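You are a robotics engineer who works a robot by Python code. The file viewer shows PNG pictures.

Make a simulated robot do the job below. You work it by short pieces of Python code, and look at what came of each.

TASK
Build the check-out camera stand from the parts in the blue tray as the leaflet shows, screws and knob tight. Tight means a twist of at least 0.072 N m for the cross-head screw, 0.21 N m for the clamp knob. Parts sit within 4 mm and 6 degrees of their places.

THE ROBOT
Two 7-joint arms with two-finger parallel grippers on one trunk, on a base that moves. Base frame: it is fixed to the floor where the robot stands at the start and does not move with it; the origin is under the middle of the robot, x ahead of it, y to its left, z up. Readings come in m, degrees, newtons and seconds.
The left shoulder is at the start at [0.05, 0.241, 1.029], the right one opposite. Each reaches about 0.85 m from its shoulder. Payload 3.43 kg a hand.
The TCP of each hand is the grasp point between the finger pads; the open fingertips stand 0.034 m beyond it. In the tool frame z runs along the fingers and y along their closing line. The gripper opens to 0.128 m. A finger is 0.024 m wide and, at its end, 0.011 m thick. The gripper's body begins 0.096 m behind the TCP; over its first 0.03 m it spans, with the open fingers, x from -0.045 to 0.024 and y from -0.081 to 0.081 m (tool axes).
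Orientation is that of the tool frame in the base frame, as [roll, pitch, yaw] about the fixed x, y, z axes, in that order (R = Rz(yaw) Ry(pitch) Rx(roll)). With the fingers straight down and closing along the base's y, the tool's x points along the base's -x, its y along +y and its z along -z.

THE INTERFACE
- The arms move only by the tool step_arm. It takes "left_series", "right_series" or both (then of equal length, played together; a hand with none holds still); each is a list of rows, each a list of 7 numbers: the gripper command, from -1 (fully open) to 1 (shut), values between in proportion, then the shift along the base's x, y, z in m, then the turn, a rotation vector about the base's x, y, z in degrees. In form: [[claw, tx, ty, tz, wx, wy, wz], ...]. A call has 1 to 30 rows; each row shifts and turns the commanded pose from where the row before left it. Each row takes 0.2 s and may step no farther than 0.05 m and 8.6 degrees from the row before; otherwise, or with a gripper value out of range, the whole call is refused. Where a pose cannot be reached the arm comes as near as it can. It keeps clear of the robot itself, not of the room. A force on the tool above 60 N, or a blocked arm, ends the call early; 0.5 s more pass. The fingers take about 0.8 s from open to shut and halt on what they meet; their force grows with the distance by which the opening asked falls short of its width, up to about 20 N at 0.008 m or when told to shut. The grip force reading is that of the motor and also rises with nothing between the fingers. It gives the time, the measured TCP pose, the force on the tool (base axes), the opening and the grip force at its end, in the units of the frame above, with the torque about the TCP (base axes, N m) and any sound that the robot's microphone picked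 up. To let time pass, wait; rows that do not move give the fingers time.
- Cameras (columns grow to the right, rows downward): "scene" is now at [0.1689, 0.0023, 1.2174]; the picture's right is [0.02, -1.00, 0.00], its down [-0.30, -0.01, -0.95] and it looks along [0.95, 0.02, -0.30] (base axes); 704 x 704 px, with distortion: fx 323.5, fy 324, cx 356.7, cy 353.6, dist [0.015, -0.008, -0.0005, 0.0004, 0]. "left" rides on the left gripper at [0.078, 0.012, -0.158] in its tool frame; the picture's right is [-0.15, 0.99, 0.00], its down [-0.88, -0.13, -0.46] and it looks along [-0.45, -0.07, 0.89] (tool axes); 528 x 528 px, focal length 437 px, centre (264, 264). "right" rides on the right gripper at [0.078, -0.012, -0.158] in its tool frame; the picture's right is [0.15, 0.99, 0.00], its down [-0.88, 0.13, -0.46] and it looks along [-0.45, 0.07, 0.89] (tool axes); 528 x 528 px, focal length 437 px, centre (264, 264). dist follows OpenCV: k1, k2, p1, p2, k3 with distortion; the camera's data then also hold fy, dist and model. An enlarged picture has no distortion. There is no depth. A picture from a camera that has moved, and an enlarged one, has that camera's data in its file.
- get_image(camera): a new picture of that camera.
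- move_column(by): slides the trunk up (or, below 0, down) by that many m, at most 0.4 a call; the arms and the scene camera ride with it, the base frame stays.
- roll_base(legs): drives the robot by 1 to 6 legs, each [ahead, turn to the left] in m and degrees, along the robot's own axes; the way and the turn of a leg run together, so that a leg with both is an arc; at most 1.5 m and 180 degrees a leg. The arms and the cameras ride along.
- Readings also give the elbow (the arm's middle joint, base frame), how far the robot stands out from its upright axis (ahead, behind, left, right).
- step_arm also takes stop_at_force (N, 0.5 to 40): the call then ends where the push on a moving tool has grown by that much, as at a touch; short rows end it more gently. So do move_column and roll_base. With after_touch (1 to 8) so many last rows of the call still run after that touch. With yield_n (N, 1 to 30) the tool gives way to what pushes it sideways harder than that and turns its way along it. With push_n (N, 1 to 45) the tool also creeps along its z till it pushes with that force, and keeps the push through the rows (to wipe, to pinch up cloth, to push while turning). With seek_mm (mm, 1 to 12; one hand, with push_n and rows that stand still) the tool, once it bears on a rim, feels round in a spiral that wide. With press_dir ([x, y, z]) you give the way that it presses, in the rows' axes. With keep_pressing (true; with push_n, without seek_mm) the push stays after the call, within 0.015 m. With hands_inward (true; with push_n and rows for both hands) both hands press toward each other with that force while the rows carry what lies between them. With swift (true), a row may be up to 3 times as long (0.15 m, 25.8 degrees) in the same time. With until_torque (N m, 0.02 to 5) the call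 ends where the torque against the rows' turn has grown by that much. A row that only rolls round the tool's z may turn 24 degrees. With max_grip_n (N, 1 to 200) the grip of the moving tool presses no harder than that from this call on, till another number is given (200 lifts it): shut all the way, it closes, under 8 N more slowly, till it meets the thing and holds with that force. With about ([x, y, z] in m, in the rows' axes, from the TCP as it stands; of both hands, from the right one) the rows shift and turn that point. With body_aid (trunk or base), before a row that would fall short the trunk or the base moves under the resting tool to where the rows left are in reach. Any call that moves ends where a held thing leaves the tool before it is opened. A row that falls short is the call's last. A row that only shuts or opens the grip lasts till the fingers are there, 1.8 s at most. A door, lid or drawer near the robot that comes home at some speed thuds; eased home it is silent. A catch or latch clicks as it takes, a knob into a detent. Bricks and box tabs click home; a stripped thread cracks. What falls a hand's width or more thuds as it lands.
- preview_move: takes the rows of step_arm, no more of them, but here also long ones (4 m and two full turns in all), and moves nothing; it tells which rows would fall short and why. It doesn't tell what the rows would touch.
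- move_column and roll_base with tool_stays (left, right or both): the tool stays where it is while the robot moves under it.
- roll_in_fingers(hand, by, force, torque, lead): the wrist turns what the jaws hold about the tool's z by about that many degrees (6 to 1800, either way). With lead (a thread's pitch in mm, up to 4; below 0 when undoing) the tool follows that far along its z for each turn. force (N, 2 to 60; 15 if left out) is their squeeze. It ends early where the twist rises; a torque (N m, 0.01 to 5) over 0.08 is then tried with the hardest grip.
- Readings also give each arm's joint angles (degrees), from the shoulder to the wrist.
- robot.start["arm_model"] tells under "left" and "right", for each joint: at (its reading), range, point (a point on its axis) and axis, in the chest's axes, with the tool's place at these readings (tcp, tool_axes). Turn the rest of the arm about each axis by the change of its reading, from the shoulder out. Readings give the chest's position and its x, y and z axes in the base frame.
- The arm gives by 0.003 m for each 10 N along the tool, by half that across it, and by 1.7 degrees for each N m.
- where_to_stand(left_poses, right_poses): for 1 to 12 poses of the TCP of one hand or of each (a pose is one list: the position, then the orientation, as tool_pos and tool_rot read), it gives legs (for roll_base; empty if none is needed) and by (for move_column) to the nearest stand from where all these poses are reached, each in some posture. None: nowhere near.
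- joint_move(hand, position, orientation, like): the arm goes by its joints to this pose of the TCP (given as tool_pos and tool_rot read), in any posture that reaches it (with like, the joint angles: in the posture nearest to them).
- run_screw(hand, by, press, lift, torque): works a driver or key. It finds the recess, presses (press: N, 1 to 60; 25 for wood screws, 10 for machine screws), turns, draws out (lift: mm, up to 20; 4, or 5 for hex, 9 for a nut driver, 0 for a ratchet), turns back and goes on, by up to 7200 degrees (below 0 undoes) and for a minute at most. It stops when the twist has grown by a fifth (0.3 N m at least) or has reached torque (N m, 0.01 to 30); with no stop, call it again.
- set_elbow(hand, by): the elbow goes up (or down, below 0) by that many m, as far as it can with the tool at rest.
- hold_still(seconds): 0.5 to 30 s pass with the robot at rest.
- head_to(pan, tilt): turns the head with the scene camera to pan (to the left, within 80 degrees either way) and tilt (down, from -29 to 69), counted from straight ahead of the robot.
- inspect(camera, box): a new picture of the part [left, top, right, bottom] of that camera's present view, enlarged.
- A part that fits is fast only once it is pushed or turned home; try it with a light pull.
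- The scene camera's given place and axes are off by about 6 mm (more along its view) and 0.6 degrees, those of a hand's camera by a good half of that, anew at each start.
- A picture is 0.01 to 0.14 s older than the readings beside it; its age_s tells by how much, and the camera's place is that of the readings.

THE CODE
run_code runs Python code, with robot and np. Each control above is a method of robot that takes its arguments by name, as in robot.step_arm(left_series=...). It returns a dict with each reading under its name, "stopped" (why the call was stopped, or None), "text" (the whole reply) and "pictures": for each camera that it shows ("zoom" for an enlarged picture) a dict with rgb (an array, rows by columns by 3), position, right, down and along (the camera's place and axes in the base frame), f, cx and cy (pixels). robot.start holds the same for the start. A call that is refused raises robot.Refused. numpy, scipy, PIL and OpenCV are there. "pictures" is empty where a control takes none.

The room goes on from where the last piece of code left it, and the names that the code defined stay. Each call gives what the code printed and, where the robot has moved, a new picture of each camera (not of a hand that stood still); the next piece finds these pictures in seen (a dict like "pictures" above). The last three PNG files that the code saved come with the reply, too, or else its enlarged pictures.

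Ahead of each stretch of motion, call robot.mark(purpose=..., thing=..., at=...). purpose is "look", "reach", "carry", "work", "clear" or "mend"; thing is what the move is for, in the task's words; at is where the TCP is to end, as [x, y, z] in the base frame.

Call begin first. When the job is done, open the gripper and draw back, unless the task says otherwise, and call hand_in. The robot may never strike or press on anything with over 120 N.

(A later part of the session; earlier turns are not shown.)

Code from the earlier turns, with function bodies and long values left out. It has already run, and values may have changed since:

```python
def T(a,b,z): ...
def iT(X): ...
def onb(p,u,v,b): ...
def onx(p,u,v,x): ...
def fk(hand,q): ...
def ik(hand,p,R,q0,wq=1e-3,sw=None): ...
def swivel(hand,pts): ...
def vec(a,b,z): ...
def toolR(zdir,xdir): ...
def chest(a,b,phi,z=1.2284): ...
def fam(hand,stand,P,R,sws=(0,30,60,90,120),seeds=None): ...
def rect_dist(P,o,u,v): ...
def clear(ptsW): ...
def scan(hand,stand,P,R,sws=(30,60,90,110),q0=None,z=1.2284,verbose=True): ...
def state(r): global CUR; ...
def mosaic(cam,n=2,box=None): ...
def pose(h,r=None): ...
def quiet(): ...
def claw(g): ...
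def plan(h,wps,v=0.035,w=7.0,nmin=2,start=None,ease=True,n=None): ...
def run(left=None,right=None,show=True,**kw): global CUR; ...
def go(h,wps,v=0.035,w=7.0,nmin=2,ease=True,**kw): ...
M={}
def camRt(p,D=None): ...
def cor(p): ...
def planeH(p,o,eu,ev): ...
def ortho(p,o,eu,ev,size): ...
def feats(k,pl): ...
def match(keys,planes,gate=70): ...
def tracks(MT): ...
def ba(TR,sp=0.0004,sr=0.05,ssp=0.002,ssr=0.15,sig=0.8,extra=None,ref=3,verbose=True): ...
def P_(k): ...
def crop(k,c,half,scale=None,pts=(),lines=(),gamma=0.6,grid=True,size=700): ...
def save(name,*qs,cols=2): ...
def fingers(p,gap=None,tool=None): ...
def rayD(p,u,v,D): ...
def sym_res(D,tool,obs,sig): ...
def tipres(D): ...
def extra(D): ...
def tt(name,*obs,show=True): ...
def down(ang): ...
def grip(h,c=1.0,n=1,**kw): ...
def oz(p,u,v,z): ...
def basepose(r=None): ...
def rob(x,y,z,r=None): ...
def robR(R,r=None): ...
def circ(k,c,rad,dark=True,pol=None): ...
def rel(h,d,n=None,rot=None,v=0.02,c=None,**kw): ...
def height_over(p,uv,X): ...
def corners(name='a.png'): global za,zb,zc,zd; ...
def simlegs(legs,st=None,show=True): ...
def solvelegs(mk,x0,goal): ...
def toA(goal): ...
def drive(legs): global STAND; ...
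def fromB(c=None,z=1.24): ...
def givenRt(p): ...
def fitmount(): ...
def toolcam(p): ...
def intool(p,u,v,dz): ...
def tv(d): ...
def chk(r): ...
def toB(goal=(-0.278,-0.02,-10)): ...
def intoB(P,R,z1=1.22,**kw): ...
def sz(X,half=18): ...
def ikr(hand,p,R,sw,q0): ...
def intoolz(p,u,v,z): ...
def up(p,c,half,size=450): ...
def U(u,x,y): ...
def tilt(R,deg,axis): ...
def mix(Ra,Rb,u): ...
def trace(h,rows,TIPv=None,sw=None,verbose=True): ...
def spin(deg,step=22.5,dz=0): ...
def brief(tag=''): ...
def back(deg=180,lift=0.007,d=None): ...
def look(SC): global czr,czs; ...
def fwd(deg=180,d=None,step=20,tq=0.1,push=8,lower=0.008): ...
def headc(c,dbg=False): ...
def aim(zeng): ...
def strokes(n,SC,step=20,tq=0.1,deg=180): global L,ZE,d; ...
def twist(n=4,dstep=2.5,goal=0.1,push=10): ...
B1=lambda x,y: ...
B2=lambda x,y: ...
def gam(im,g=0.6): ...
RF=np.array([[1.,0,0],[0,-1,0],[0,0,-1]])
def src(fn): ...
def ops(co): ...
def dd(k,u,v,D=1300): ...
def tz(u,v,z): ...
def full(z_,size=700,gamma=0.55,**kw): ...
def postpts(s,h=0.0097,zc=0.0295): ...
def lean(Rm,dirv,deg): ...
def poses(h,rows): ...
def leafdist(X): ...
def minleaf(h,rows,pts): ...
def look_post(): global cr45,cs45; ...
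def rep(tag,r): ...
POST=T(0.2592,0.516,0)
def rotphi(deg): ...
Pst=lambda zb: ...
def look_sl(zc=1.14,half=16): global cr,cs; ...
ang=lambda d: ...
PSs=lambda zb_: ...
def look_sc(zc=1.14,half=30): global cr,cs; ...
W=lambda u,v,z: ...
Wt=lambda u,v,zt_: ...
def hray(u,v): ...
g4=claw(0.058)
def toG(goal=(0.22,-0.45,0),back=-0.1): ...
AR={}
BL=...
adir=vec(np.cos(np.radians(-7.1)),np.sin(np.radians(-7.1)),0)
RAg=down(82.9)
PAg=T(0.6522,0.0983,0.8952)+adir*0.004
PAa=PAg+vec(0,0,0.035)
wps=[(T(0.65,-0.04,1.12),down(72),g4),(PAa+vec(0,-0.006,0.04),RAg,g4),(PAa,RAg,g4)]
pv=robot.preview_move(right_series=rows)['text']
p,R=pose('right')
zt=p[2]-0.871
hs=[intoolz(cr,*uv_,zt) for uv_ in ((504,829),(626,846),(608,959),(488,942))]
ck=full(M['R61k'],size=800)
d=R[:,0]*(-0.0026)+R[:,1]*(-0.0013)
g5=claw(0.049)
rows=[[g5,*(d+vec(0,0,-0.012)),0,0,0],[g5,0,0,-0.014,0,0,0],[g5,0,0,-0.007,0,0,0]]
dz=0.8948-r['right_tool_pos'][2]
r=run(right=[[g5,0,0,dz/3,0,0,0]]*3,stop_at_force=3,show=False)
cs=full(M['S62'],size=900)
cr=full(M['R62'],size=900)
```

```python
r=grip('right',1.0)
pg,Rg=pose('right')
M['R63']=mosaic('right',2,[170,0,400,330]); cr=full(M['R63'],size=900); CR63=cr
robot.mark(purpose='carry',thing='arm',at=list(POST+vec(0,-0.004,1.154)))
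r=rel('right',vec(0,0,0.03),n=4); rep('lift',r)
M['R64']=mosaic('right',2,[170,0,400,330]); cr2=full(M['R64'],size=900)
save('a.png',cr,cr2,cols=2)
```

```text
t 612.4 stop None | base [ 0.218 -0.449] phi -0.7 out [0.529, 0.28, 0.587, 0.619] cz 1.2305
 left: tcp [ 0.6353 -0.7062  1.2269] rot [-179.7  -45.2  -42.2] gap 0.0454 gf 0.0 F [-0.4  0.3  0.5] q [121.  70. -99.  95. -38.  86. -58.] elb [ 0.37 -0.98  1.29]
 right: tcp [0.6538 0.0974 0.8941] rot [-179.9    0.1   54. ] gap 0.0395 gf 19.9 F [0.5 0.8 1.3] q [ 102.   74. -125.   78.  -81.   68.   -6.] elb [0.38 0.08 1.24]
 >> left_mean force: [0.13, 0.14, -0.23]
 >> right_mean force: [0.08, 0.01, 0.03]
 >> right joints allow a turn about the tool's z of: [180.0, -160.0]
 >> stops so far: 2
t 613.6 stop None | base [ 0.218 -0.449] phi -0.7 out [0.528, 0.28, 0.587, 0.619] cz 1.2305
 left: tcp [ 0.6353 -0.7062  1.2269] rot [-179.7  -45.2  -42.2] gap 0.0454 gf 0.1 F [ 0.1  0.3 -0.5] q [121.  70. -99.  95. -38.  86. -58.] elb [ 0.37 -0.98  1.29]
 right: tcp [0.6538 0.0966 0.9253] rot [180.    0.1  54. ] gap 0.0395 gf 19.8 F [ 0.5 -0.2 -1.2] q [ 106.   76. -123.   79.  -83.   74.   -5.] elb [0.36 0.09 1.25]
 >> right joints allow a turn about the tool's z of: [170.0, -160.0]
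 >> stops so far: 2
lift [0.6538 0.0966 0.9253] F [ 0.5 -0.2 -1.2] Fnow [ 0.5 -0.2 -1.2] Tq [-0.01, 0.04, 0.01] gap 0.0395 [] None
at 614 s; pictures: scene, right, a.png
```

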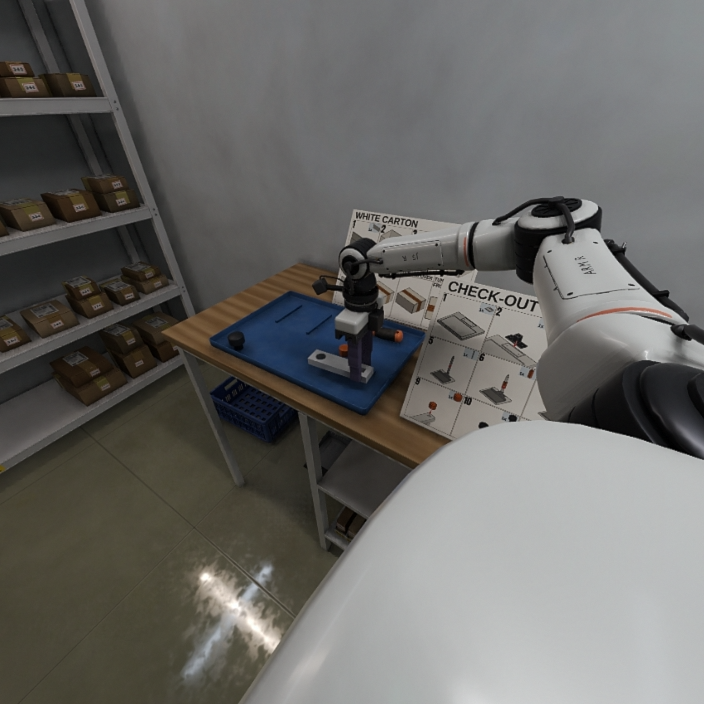

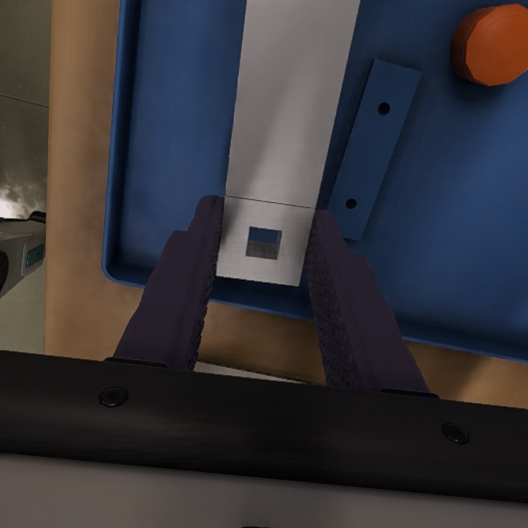

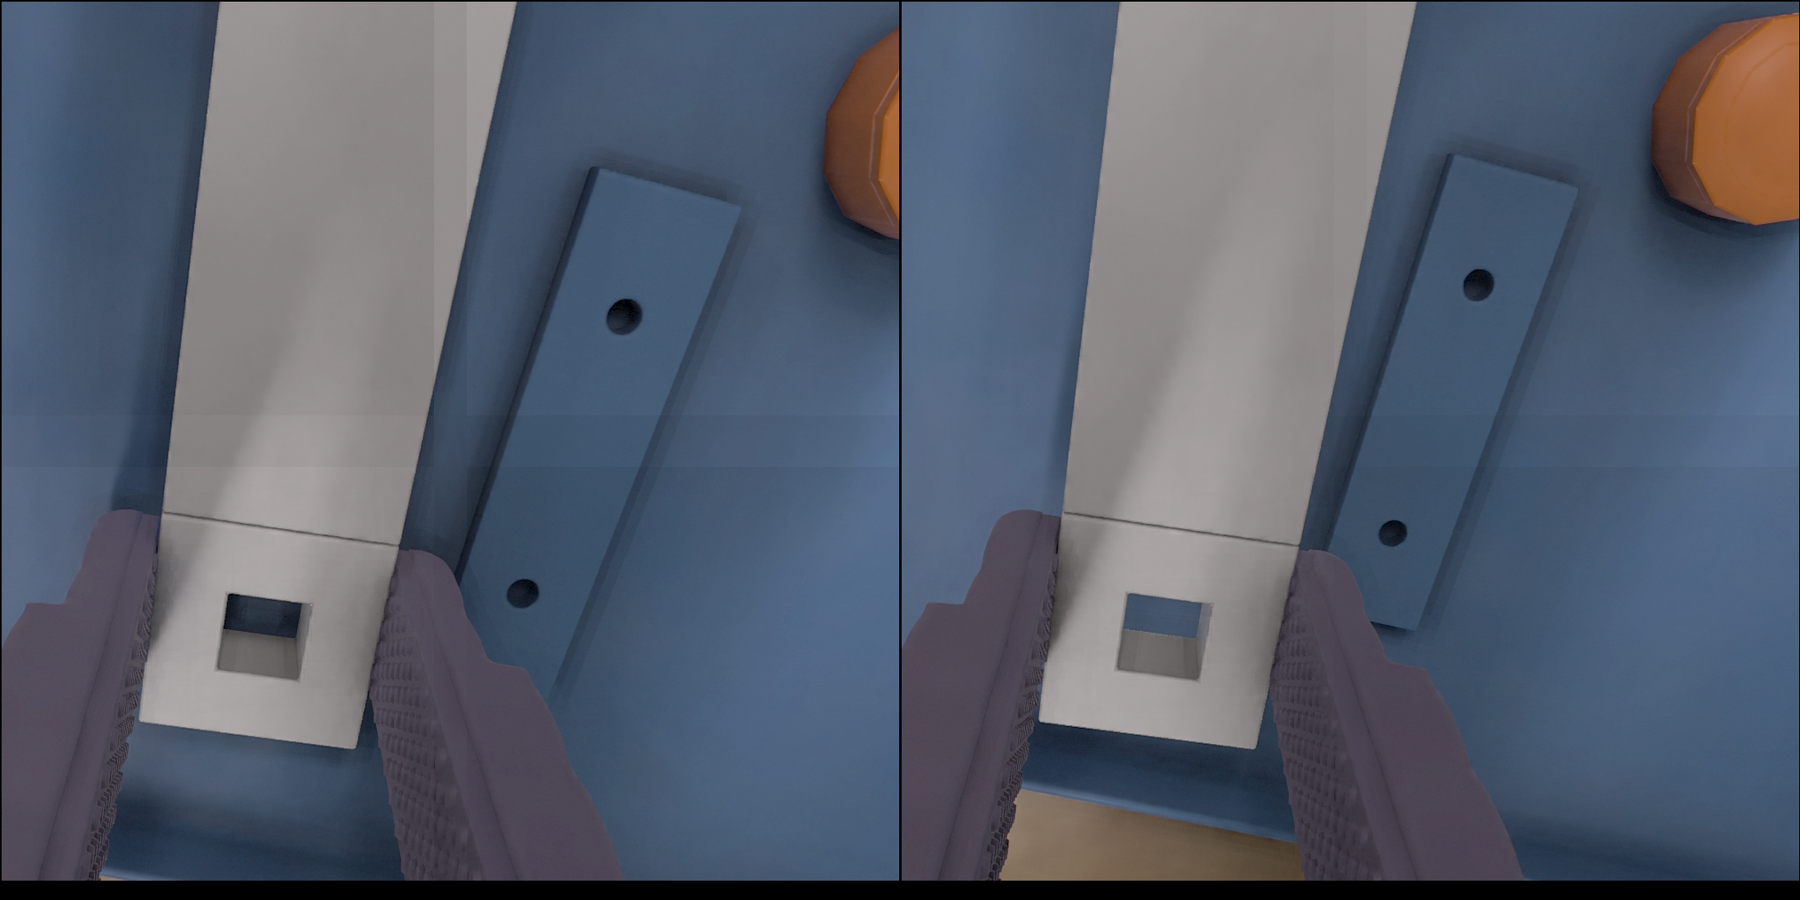

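```python
zt=pg[2]-0.871
hs=[intoolz(CR63,*uv_,zt) for uv_ in ((226,592),(314,603),(300,681),(216,669))]; HOLE_T=np.mean(hs,0); HOLE_B=HOLE_T+[0,0,0.0172]; print(np.array(hs),HOLE_T)
p,R=pose('right')
Pcar=rob(0.40,-0.2,1.24); Rcar=rotphi(-45)@robR(RF)
wps=[(p+vec(-0.002,-0.03,0.07),mix(R,Rcar,0.1),1.0),(T(0.64,-0.08,1.14),mix(R,Rcar,0.55),1.0),(Pcar,Rcar,1.0)]
rows=plan('right',wps,v=0.036,w=7); print(len(rows)); trace('right',rows)
pv=robot.preview_move(right_series=rows)['text']; print(pv[:300])
assert 'every row is in reach' in pv
r=chk(run(right=rows))
def G2B(goal=(-0.278,-0.02,-10)):
    legs=solvelegs(lambda x:[[-x[0],x[1]],[-x[2],0]],[0.78,80,0.05],(goal[0]-0.07,goal[1]+0.04,-80))
    if abs(legs[1][0])<0.03: legs=legs[:1]
    assert simlegs(legs,show=False)[3]>0.30
    drive(legs)
    legs=solvelegs(lambda x:[[x[0],0],[x[1],-x[2]]],[-0.03,0.11,70],goal)
    assert simlegs(legs,show=False)[3]>0.29
    drive(legs)
G2B()
```

```text
[[ 0.0034 -0.0076  0.0231]
 [ 0.0036  0.0075  0.0231]
 [-0.0115  0.0076  0.0231]
 [-0.0113 -0.0073  0.0231]] [-0.0039  0.0001  0.0231]
16
2 [0.65 0.06 1.  ] [ 135.   74. -146.   88.  -78.   79.   -3.] err 0 0 elb [0.36 0.08 1.29] clr [0.156 0.445 0.464] tip 
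5 [ 0.65 -0.01  1.07] [ 147.   68. -147.   98.  -72.   85.   -0.] err 0 0 elb [0.36 0.07 1.33] clr [0.196 0.502 0.474] tip 
8 [ 0.64 -0.08  1.14] [ 150.   60. -140.  102.  -64.   91.    2.] err 0 0 elb [0.37 0.05 1.36] clr [0.24  0.536 0.495] tip 
11 [ 0.63 -0.17  1.19] [ 144.   52. -123.  103.  -58.   95.    6.] err 0 0 elb [0.4  0.02 1.39] clr [0.275 0.562 0.523] tip 
14 [ 0.62 -0.25  1.24] [ 138.   43. -108.   99.  -54.  100.   10.] err 0 0 elb [ 0.44 -0.02  1.41] clr [0.313 0.596 0.563] tip 
15 [ 0.62 -0.25  1.24] [ 137.   41. -107.   98.  -53.  101.   10.] err 0 0 elb [ 0.44 -0.02  1.41] clr [0.318 0.601 0.569] tip 
every row is in reach
t 617.3 stop None | base [ 0.218 -0.449] phi -0.7 out [0.485, 0.28, 0.587, 0.501] cz 1.232
 left: tcp [ 0.6354 -0.706   1.227 ] rot [-179.7  -45.1  -42.3] gap 0.0454 gf 0.0 F [-0.3 -0.9  0.1] q [121.  70. -99.  95. -38.  86. -58.] elb [ 0.37 -0.98  1.29]
 right: tcp [ 0.6215 -0.2543  1.2385] rot [-179.9   -0.1   92.9] gap 0.0395 gf 20.2 F [0.8 0.7 0. ] q [129.  43. -96.  99. -58. 106.  14.] elb [ 0.47 -0.02  1.38]
 >> right joints allow a turn about the tool's z of: [180.0, -190.0]
 >> stops so far: 2
[[-0.809, 79.3], [0.0142, 0.0]]
  -> -0.35 0.034 -80.0 min dist 0.334
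  -> -0.348 0.02 -80.0 min dist 0.334
t 621.8 stop None | base [-0.338  0.024] phi -80.1 out [0.485, 0.28, 0.587, 0.501] cz 1.2329
 left: tcp [-0.5113 -0.432   1.2287] rot [-179.7  -45.2   37.3] gap 0.0454 gf 0.0 F [ 0.2 -1.4 -0.1] q [121.  70. -99.  95. -38.  86. -58.] elb [-0.83 -0.22  1.29]
 right: tcp [-0.0706 -0.3349  1.2384] rot [180.   -0.1 172.3] gap 0.0395 gf 20.0 F [ 0.2  0.1 -0.9] q [129.  43. -96.  99. -58. 106.  14.] elb [ 0.14 -0.14  1.38]
 >> stops so far: 2
 >> cut short: leg 1
[[-0.0193, 0.0], [0.0948, -70.1]]
  -> -0.341 0.043 -80.1 min dist 0.356
  -> -0.278 -0.02 -10.0 min dist 0.296
t 626.1 stop None | base [-0.274 -0.019] phi -10.1 out [0.485, 0.28, 0.587, 0.5] cz 1.2332
 left: tcp [ 0.0938 -0.3414  1.2296] rot [-179.7  -45.2  -32.8] gap 0.0454 gf 0.0 F [-0.4 -0.1  0.2] q [121.  70. -99.  95. -38.  86. -58.] elb [-0.22 -0.56  1.29]
 right: tcp [0.1532 0.1049 1.2389] rot [179.9   0.  102.3] gap 0.0395 gf 19.4 F [ 1.4  1.3 -1.8] q [129.  43. -95.  99. -58. 106.  14.] elb [0.04 0.37 1.38]
 >> stops so far: 2
at 626 s; pictures: scene, right, left
```

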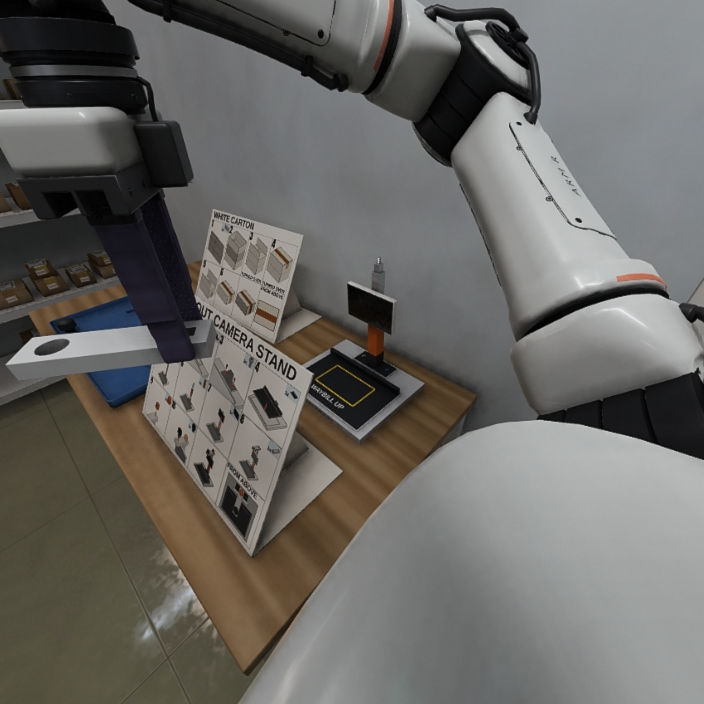

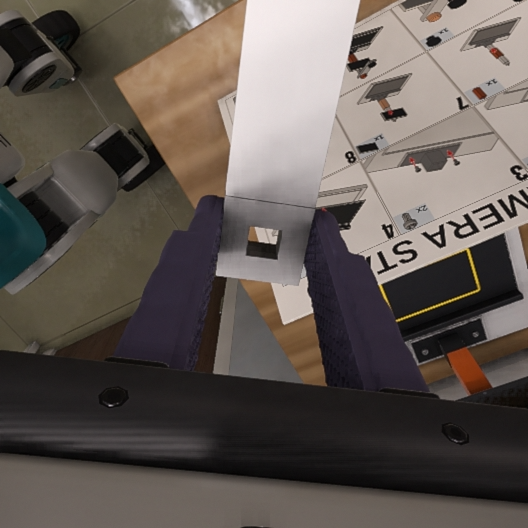

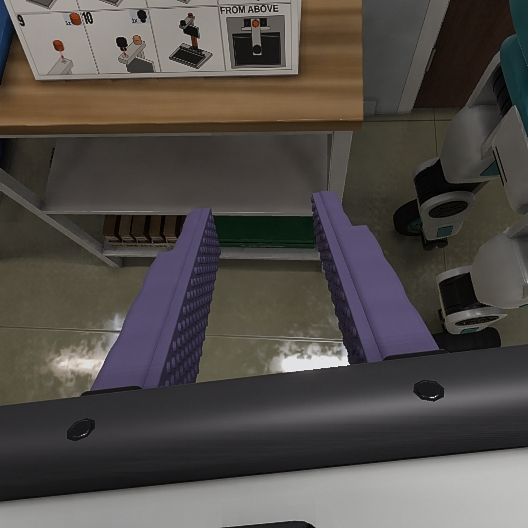

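```python
RAs=down(0.3); PAs=lambda zb_: POST+vec(0,0,zb_)-RAs@HOLE_B
p,R=pose('right')
APTS=[np.array(q) for q in ((0.13,0.02,0.041),(0.13,-0.02,0.041),(0.06,0,0.041),(-0.025,0,0.041))]
wps=[(T(0.21,0.33,1.235),mix(R,RAs,0.65),1.0),(PAs(1.163)+vec(-0.004,-0.025,0),RAs,1.0),(PAs(1.150),RAs,1.0)]
rows=plan('right',wps,v=0.036,w=7.5); print(len(rows),minleaf('right',rows,APTS)); trace('right',rows,HOLE_B)
pv=robot.preview_move(right_series=rows)['text']; print(pv[:300])
assert 'every row is in reach' in pv
robot.mark(purpose='carry',thing='arm',at=list(PAs(1.113)))
r=run(right=rows)
def look_ar(zc=1.14,half=20):
    global cr,cs
    M['Rx']=mosaic('right',1,[212,190,312,290]); M['Sx']=sz(POST+vec(0,0,zc),half)
    cr=full(M['Rx'],size=950,gamma=0.8); cs=full(M['Sx'],size=950,gamma=0.7)
    save('a.png',cr,cs,cols=2)
look_ar()
```

```text
14 0.06940154155595023
2 [0.17 0.19 1.24] [ 139.   52. -109.   98.  -59.  106.   -8.] err 0 0 elb [-0.    0.41  1.38] clr [0.205 0.573 0.135] tip [0.17 0.19 1.2 ]
5 [0.2  0.29 1.24] [ 150.   58. -128.   91.  -62.  106.  -37.] err 0 0 elb [-0.04  0.44  1.38] clr [0.215 0.536 0.105] tip [0.2  0.29 1.2 ]
8 [0.23 0.38 1.22] [ 154.   61. -139.   78.  -66.  106.  -64.] err 0 0 elb [-0.05  0.46  1.37] clr [0.217 0.471 0.093] tip [0.23 0.39 1.18]
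11 [0.25 0.48 1.2 ] [ 145.   62. -138.   57.  -72.  105.  -91.] err 0 0 elb [-0.03  0.45  1.36] clr [0.21  0.415 0.081] tip [0.25 0.49 1.16]
13 [0.26 0.51 1.19] [ 140.   62. -135.   50.  -74.  104.  -98.] err 0 0 elb [-0.02  0.45  1.35] clr [0.206 0.396 0.051] tip [0.26 0.52 1.15]
every row is in reach
t 629.3 stop None | base [-0.274 -0.019] phi -10.0 out [0.499, 0.28, 0.587, 0.666] cz 1.2332
 left: tcp [ 0.0938 -0.3412  1.2297] rot [-179.7  -45.2  -32.8] gap 0.0454 gf 0.2 F [-0.   0.7  0. ] q [121.  70. -99.  95. -38.  86. -58.] elb [-0.22 -0.56  1.29]
 right: tcp [0.2584 0.5132 1.1946] rot [179.9  -0.1 137. ] gap 0.0395 gf 20.0 F [-1.2 -0.3 -0.4] q [ 131.   64. -116.   49.  -85.  110.  -98.] elb [-0.02  0.46  1.33]
 >> right joints allow a turn about the tool's z of: [270.0, -70.0]
 >> stops so far: 2
at 629 s; pictures: scene, right, a.png
```

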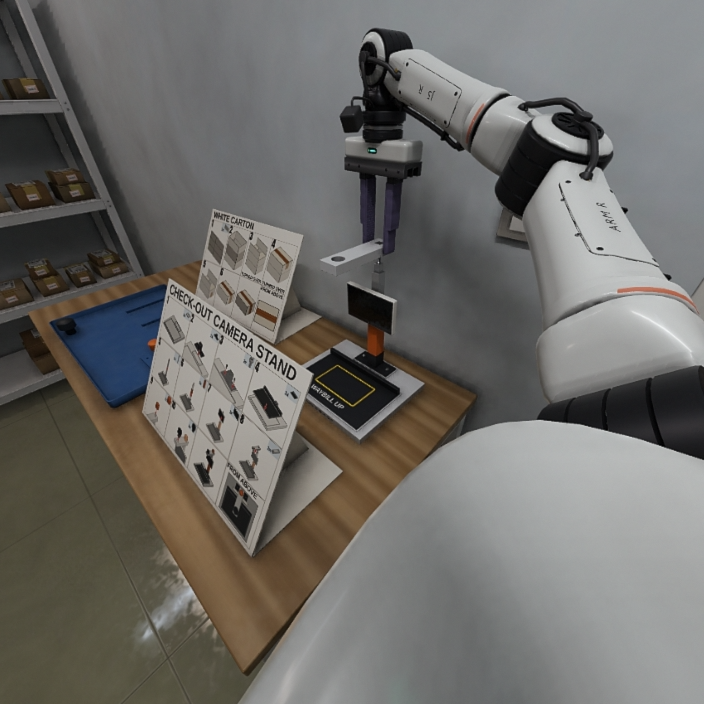

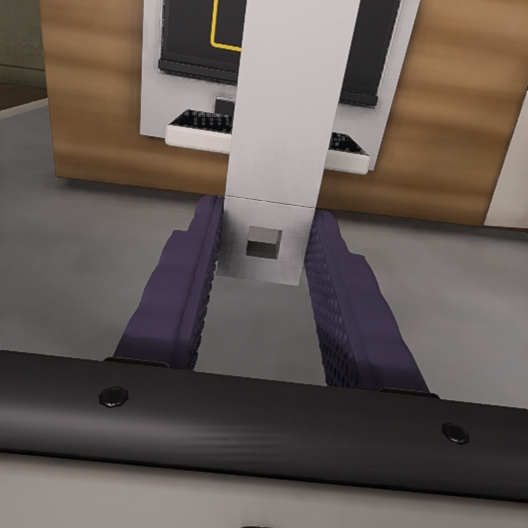

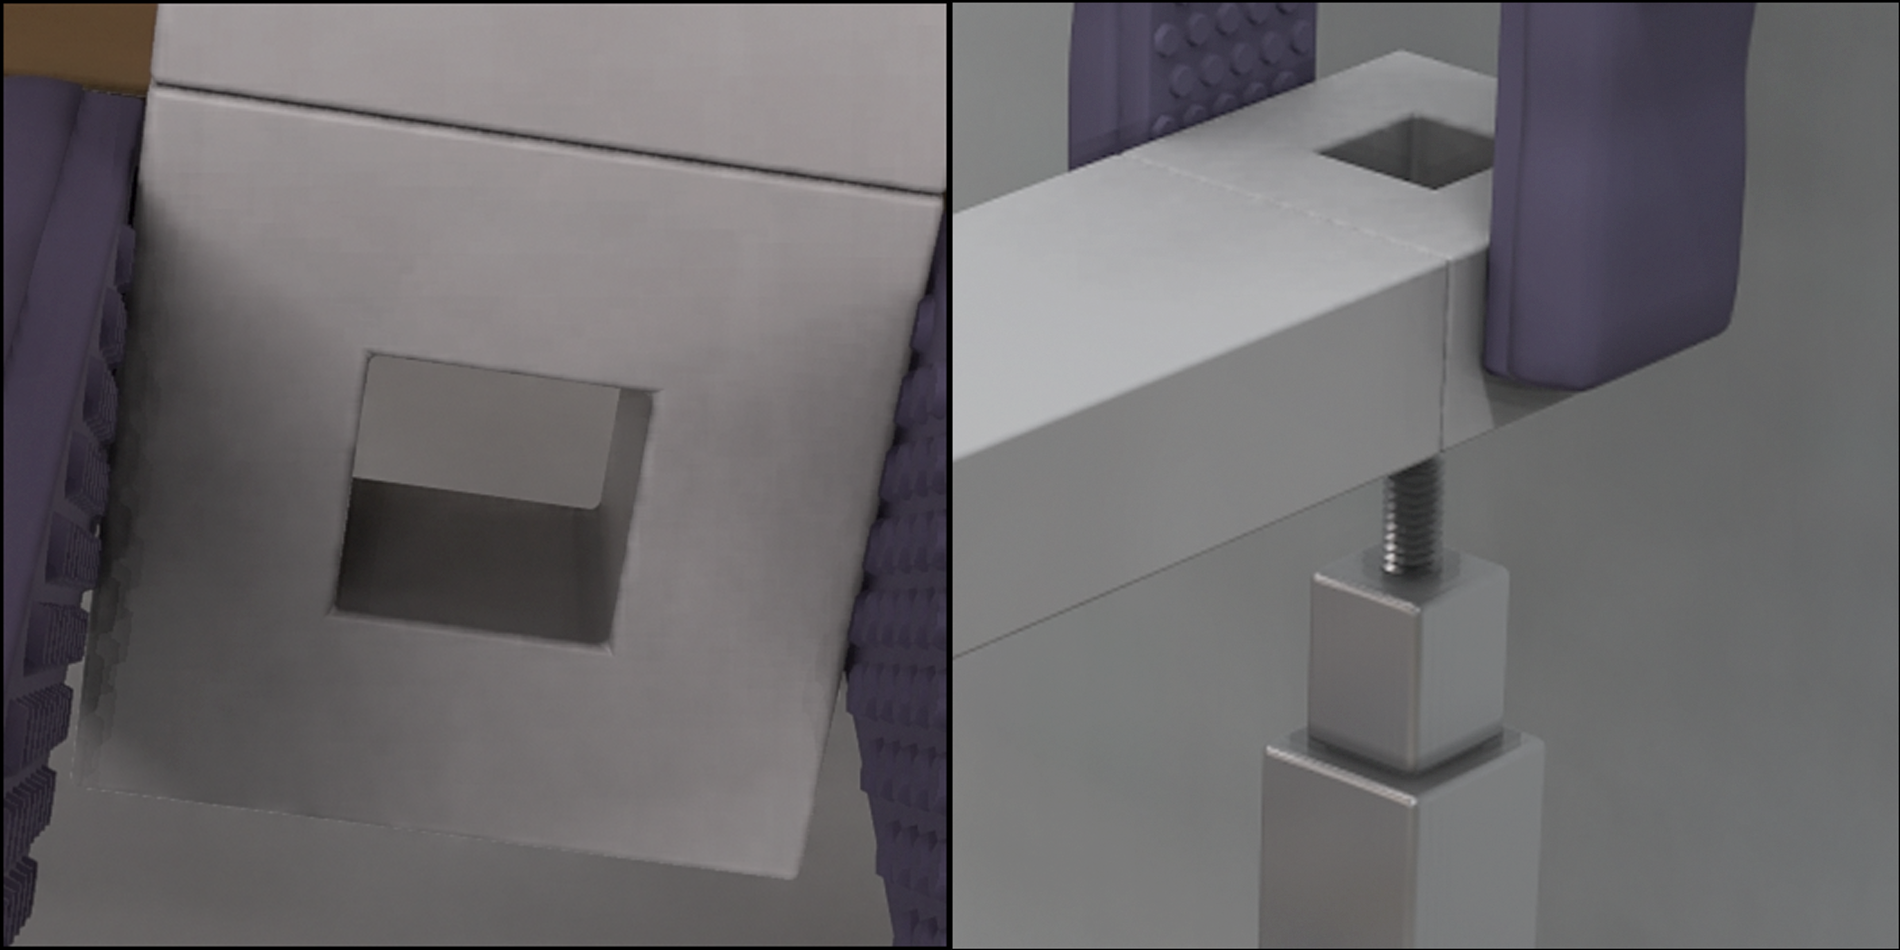

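```python
def latoff(uvA,uvB,X=None):
    "offset of A from B across the scene camera's line of sight (along n)"
    C0,dA=hray(*uvA); _,dB=hray(*uvB); n_=np.array([-dB[1],dB[0]]); dist=np.linalg.norm(np.array([0.2592,0.516])-C0)
    return (dA@n_)*dist,n_
print(latoff((366,153),(361,574)),latoff((485,190),(468,611)))
p,R=pose('right')
k=mosaic('right',2,[130,0,430,200]); ck=full(k,size=1200,gamma=0.7); save('a.png',ck,cols=1); print(k['rgb'].shape)
```

```text
(np.float64(0.0004236316221636114), array([-0.755 ,  0.6557])) (np.float64(0.0011534203973715498), array([-0.7656,  0.6434]))
(997, 1016, 3)
at 629 s; pictures: a.png
```

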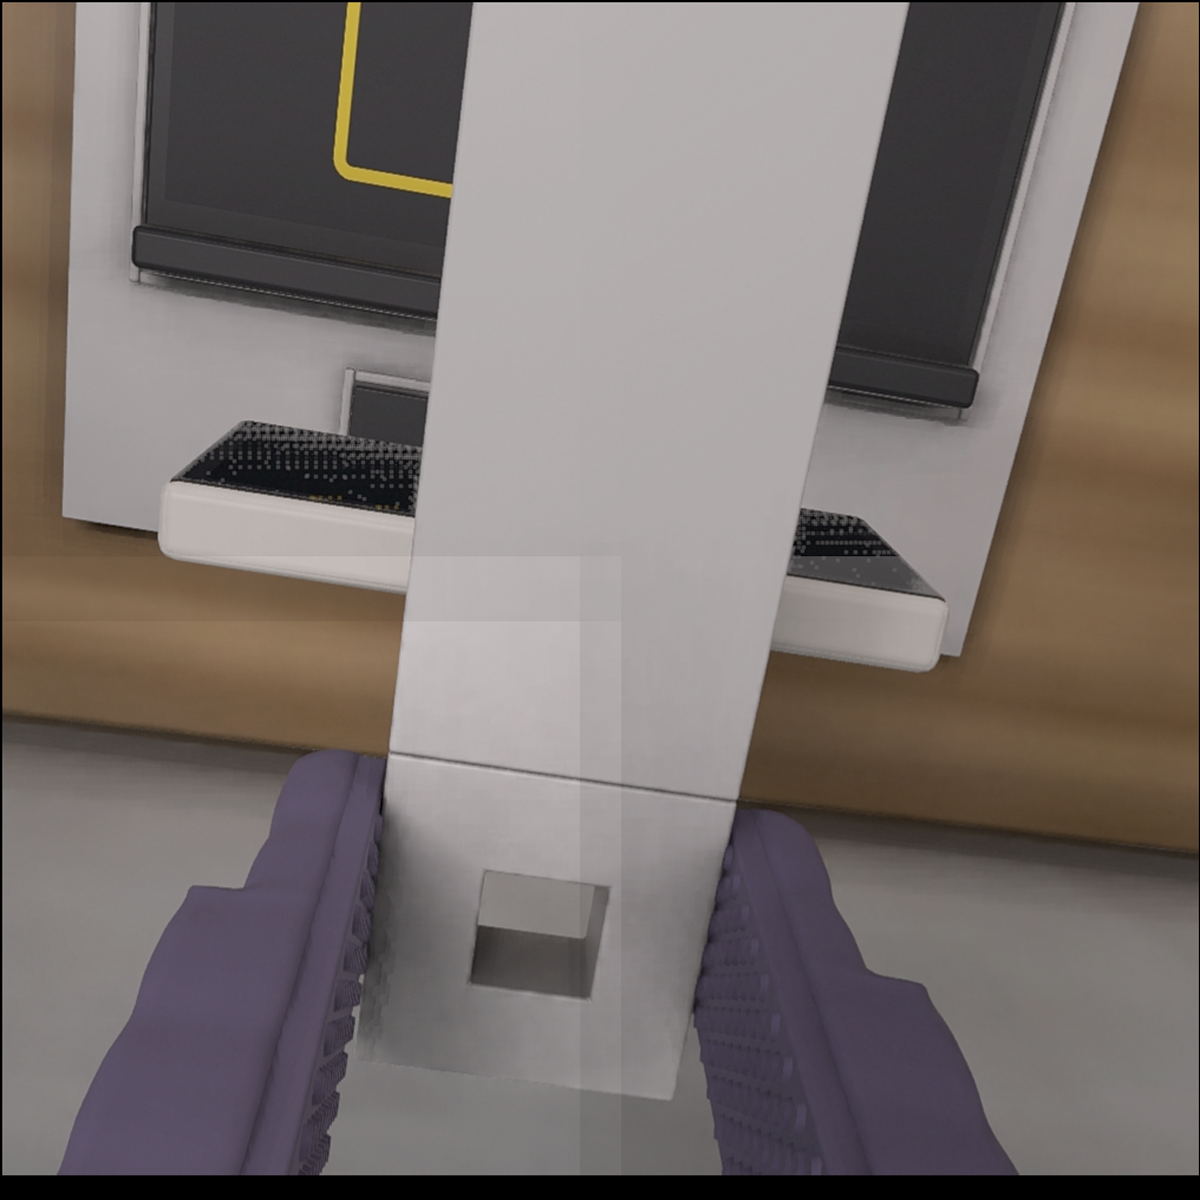

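```python
Wk=lambda u,v,z: tv(intool(ck,u,v,z-p[2]))
Wkt=lambda u,v,zt_: tv(R@intoolz(ck,u,v,zt_))
pa,pb=Wk(160,520,1.078),Wk(945,635,1.078); print('panel ends',pa,pb,(pa+pb)/2,ang(pb-pa), 'rear edge',Wk(200,565,1.0775),Wk(900,669,1.0775))
ba,bb=Wk(62,516,0.8684),Wk(961,657,0.8684); print('plate rear corners',ba,bb,(ba+bb)/2,ang(bb-ba))
fa,fb=Wk(133,246,0.886),Wk(977,390,0.886); print('fence',fa,fb,(fa+fb)/2,ang(fb-fa))
l0,l1,r0,r1=Wkt(473,5,0.0231),Wkt(391,752,0.0231),Wkt(909,5,0.0231),Wkt(738,801,0.0231); print('arm sides',l0,l1,r0,r1,ang(l1-l0),ang(r1-r0))
print('hole',tv(R@HOLE_T))
```

```text
panel ends [-0.0632 -0.0169 -0.1166] [ 0.0648 -0.0171 -0.1166] [ 0.0008 -0.017  -0.1166] -0.08 rear edge [-0.0566 -0.0107 -0.1171] [ 0.059  -0.0104 -0.1171]
plate rear corners [-0.1289  0.0323 -0.3262] [ 0.1306  0.0347 -0.3262] [ 0.0008  0.0335 -0.3262] 0.53
fence [-0.1082 -0.0411 -0.3086] [ 0.1111 -0.0388 -0.3086] [ 0.0014 -0.0399 -0.3086] 0.6
arm sides [-0.0199 -0.0882 -0.023 ] [-0.0195 -0.016  -0.0231] [ 0.0198 -0.0942 -0.0229] [ 0.0199 -0.0161 -0.023 ] 89.7 89.9
hole [ 0.0001  0.0039 -0.0231]
at 629 s; pictures: none, as the robot has not moved
```

```python
robot.mark(purpose='work',thing='arm',at=list(PAs(1.113)))
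rows=[[1.0,*vec(0.0007,-0.0004,-0.007),0,0,-0.5],[1.0,0,0,-0.008,0,0,0],[1.0,0,0,-0.004,0,0,0]]
r=run(right=rows,show=False); rep('over stud',r)
look_ar(1.13)
```

```text
over stud [0.2606 0.5113 1.1738] F [-0.3 -0.7 -0.6] Fnow [-0.3 -0.7 -0.6] Tq [-0.05, -0.08, 0.0] gap 0.0395 [] None
at 630 s; pictures: scene, right, a.png
```

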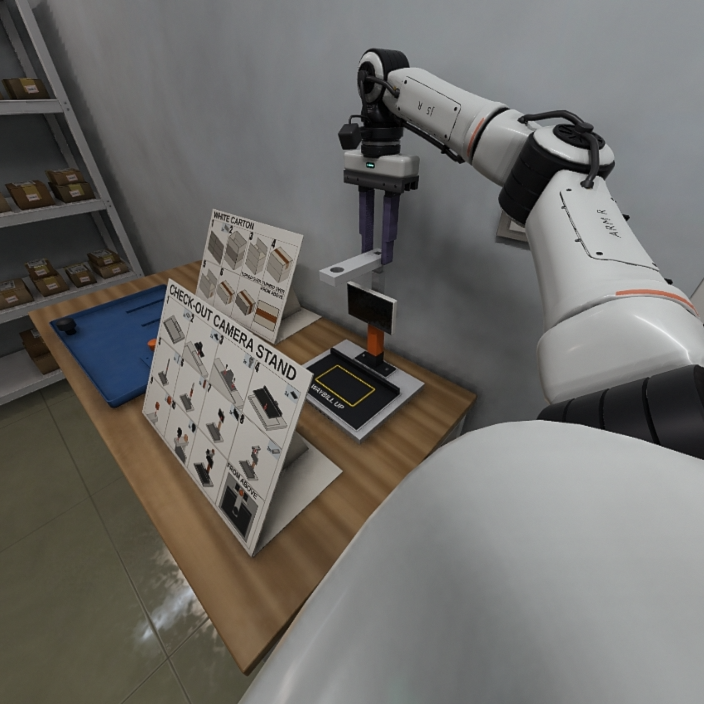

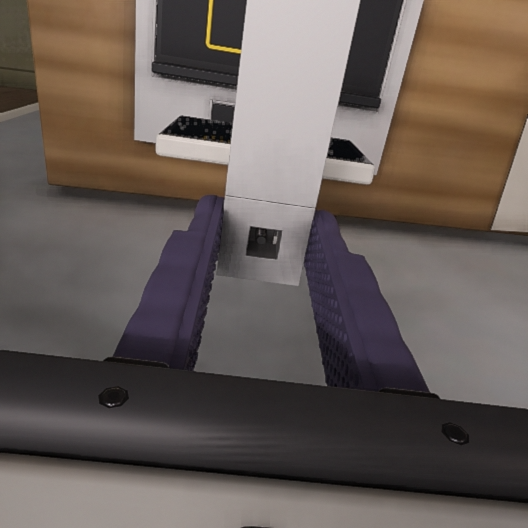

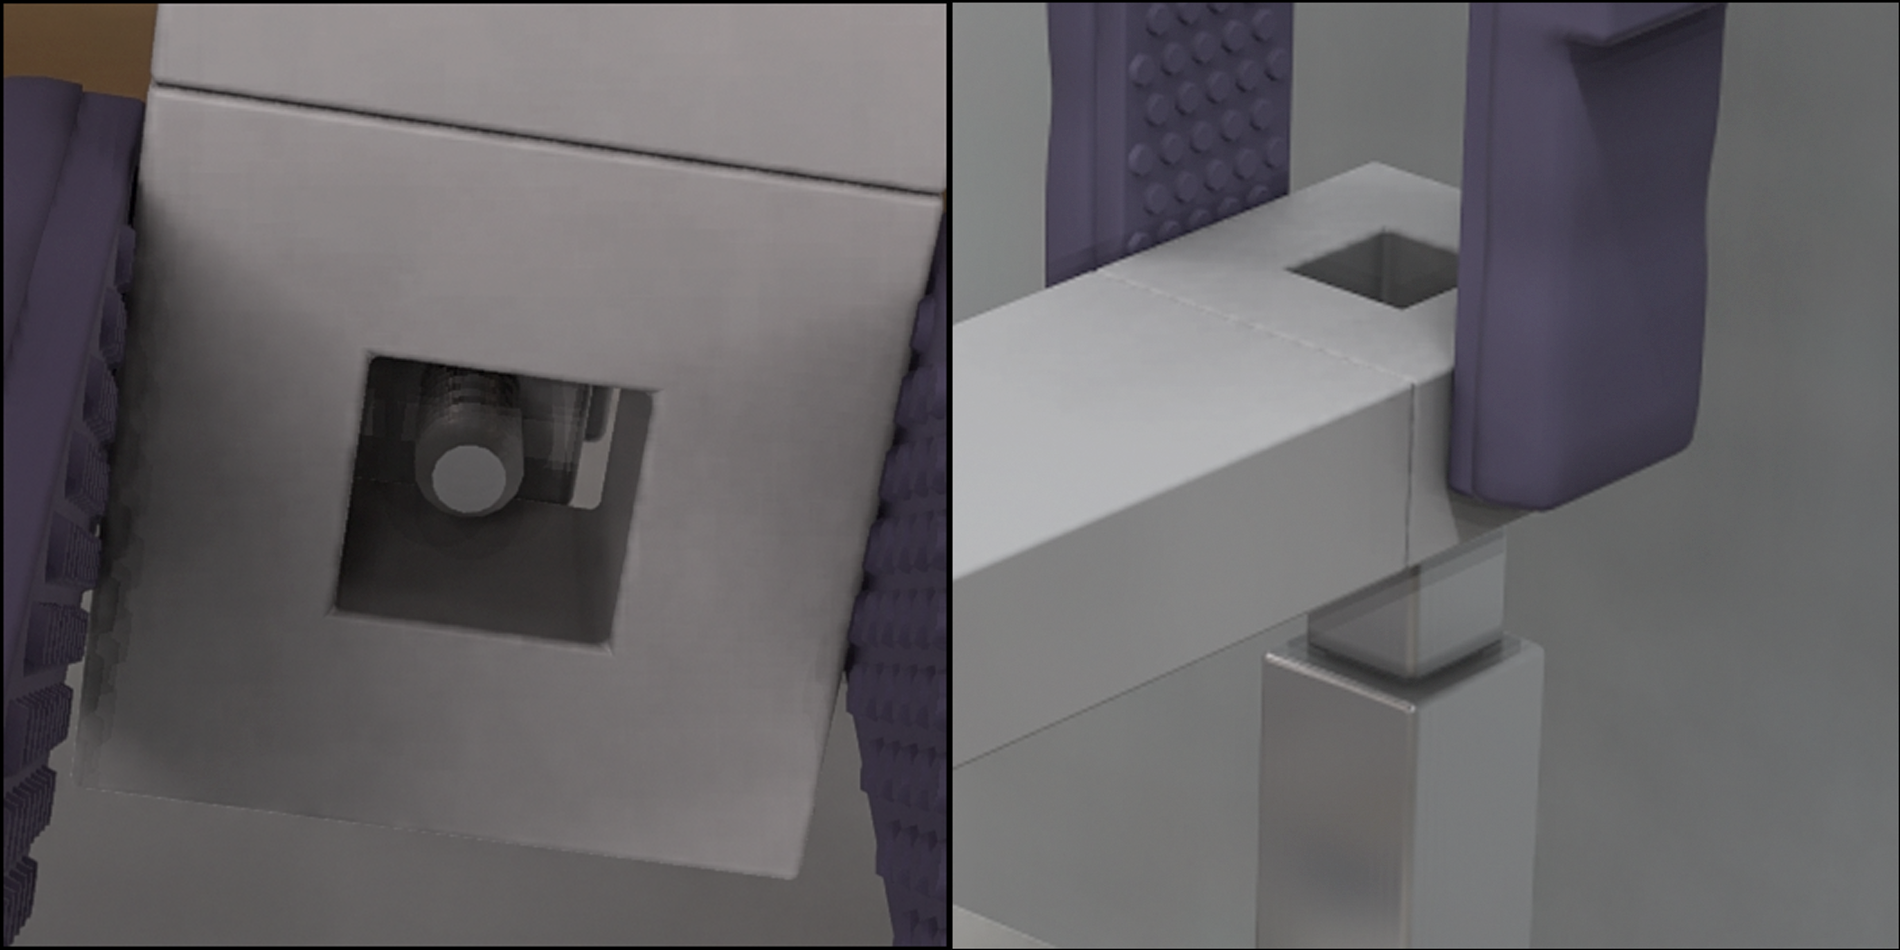

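```python
p,R=pose('right')
hc=tv(R@HOLE_T); print('hole centre',hc)
print('stud',W(469,479,1.143)-hc,'tenon +a edge',W(577,445,1.130)-hc,'shoulder corner->centre',W(603,443,1.113)+[-0.0098,-0.0098,0]-hc)
print('hole bottom corner',Wt(598,510,0.0403)-hc,'top',[Wt(*q,0.0231)-hc for q in ((371,354),(657,391),(609,646),(335,611))])
# scene: top corners of hole carried down to the shoulder's plane
h1=tt('hole +a-b',(cr,657,391),(cs,337,270)); h2=tt('hole -a-b',(cr,371,354),(cs,453,309)); h3=tt('hole +a+b',(cr,609,646),(cs,436,229))
hcen=(h2+h3)/2; C0=iT(np.array(cs['position']))[:2]
_,dl=hray(312,656); _,dr=hray(595,650); dm=(dl+dr)/np.linalg.norm(dl+dr); n_=np.array([-dm[1],dm[0]])
_,dh2=hray(453,309); _,dh3=hray(436,229); dh=(dh2+dh3)/np.linalg.norm(dh2+dh3)
print('hole - post along n',n_,(dh@n_)*np.linalg.norm(np.array([0.2592,0.516])-C0))
# height of shoulder relative to hole top
X=oz(cs,461,711,1.113); print('shoulder corner at z 1.113',iT(X),'hole top z',iT(hcen))
```

```text
hole centre [ 0.0001  0.0039 -0.0231]
stud [-0.0009  0.0022 -0.0077] tenon +a edge [ 0.0057  0.0051 -0.0207] shoulder corner->centre [-0.001   0.0023 -0.0377]
hole bottom corner [ 0.0072  0.0074 -0.0172] top [array([-0.0072, -0.0074, -0.    ]), array([ 0.0075, -0.0074,  0.    ]), array([0.0072, 0.0073, 0.    ]), array([-0.0072,  0.0072, -0.    ])]
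hole +a-b      [0.2682 0.5074 1.1503] [0.9 0.9]
hole -a-b      [0.2536 0.5072 1.1505] [1.05 1.05]
hole +a+b      [0.2681 0.5219 1.1504] [1.12 1.12]
hole - post along n [-0.7642  0.6449] -0.0011509512651094738
shoulder corner at z 1.113 [0.2497 0.5042 1.113 ] hole top z [0.2609 0.5145 1.1504]
at 630 s; pictures: none, as the robot has not moved
```

```python
r=run(right=[[1.0,*vec(-0.001,0.0022,-0.001),0,0,0],[1.0,0,0,0,0,0,0]],show=False); rep('centre',r)
look_ar(1.13)
```

```text
centre [0.2571 0.5138 1.1719] F [-0.2 -0.9 -0.5] Fnow [-0.2 -0.9 -0.5] Tq [-0.01, -0.05, 0.0] gap 0.0395 [] None
at 631 s; pictures: scene, right, a.png
```

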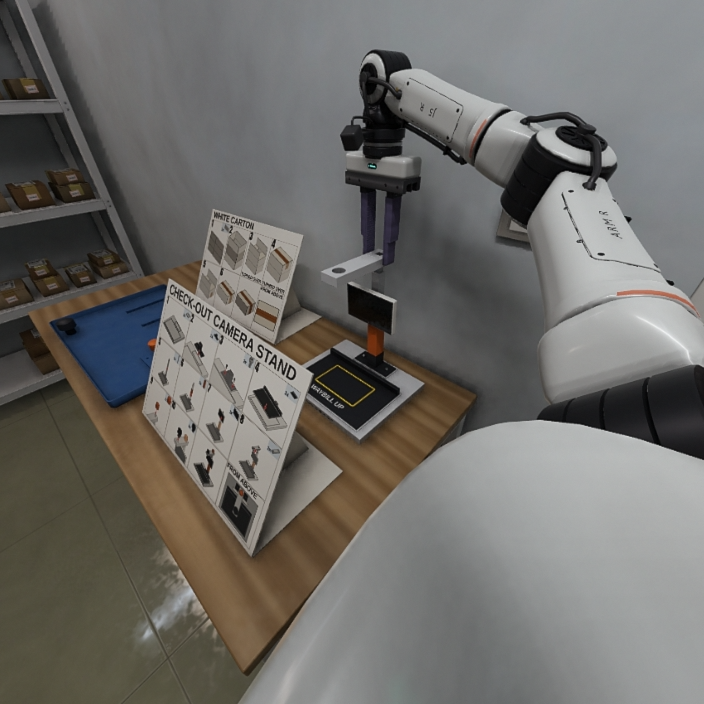

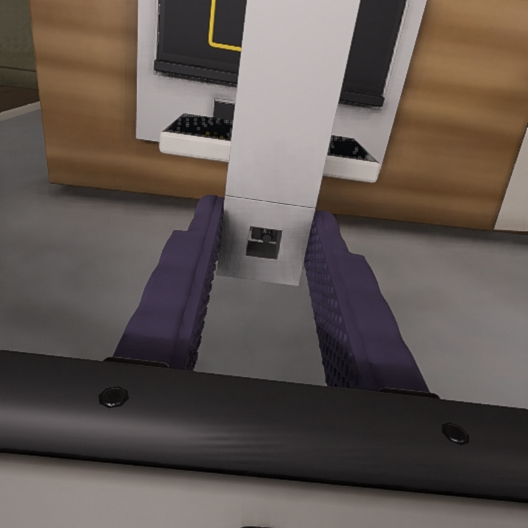

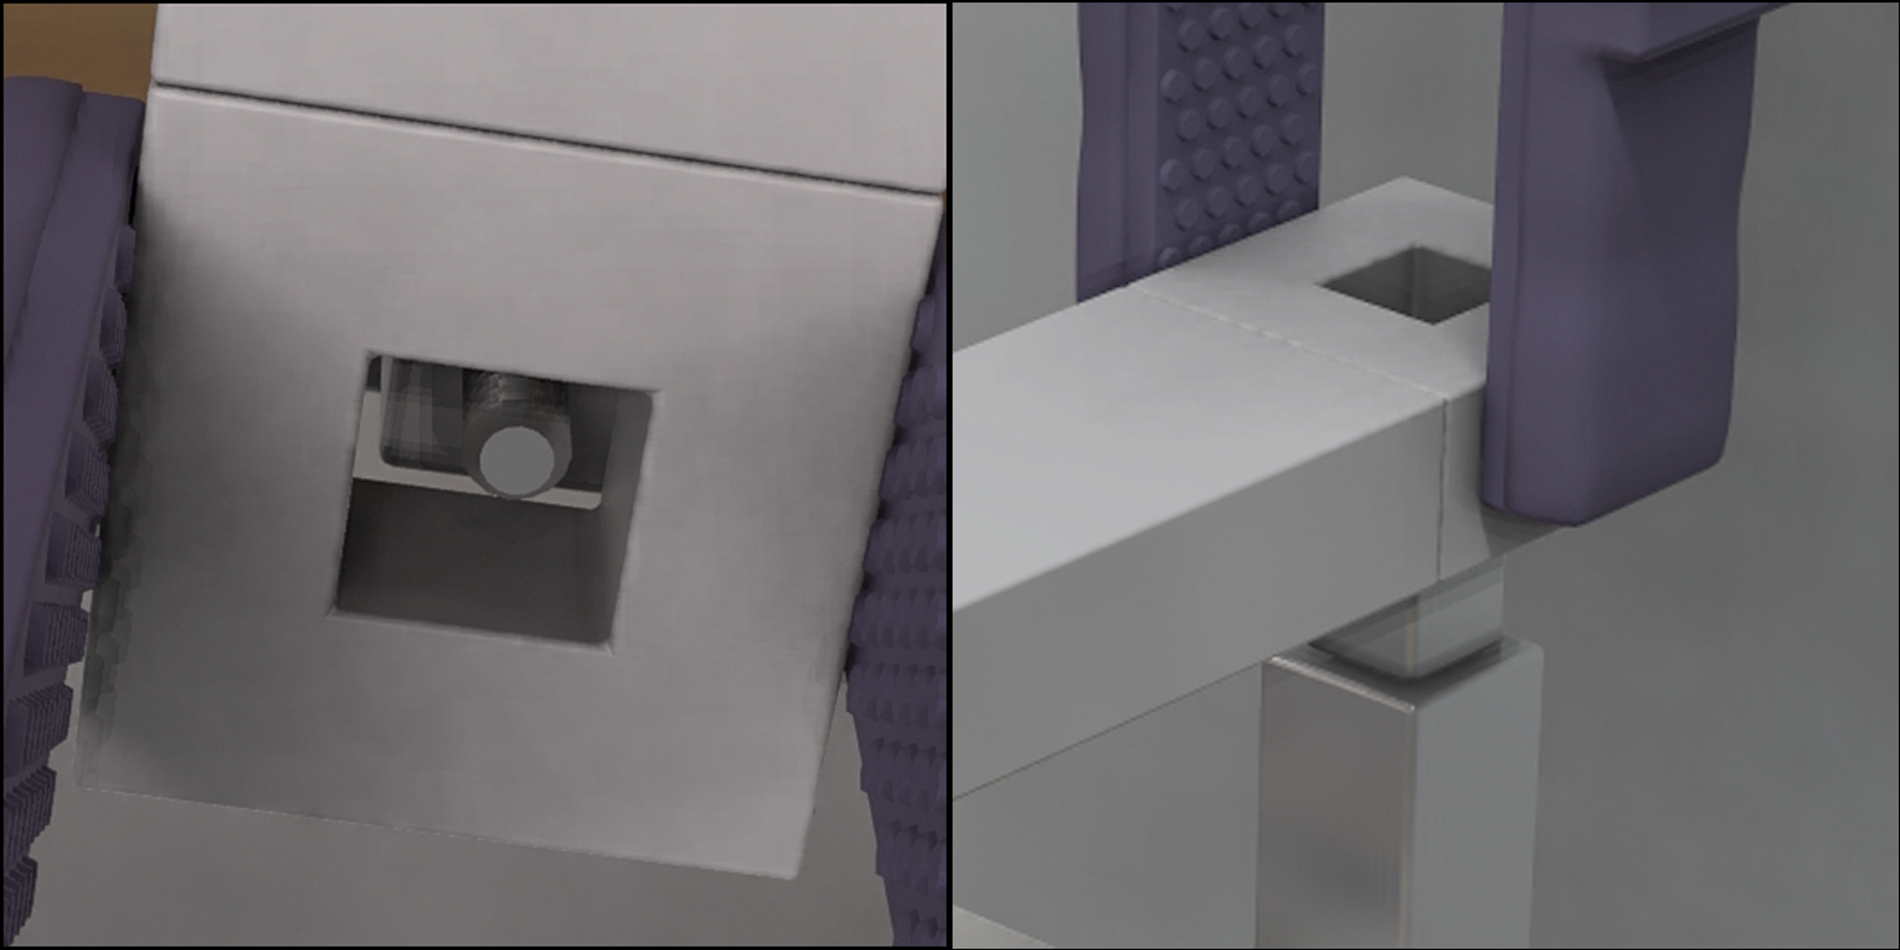

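```python
p,R=pose('right'); hc=tv(R@HOLE_T)
print('stud',W(517,460,1.143)-hc,'tenon corner->centre',W(378,466,1.130)+[0.0069,-0.0069,0]-hc, 'bottom z',(p+R@HOLE_B)[2])
print(CUR['right_joint angles'])
```

```text
stud [ 0.0013 -0.0001 -0.0058] tenon corner->centre [ 0.0014  0.0001 -0.0188] bottom z 1.1316004763536203
[129.7, 66.9, -115.6, 53.2, -85.1, 107.8, -95.6]
at 631 s; pictures: none, as the robot has not moved
```

```python
r=run(right=[[1.0,*vec(0.0008,0,0),0,0,0]],show=False)
look_ar(1.13); p,R=pose('right')
rows=[[1.0,0,0,-0.001,0,0,0]]*4+[[1.0,0,0,-0.003,0,0,0]]*4+[[1.0,0,0,-0.0015,0,0,0]]*5
```

```text
at 631 s; pictures: scene, a.png
```

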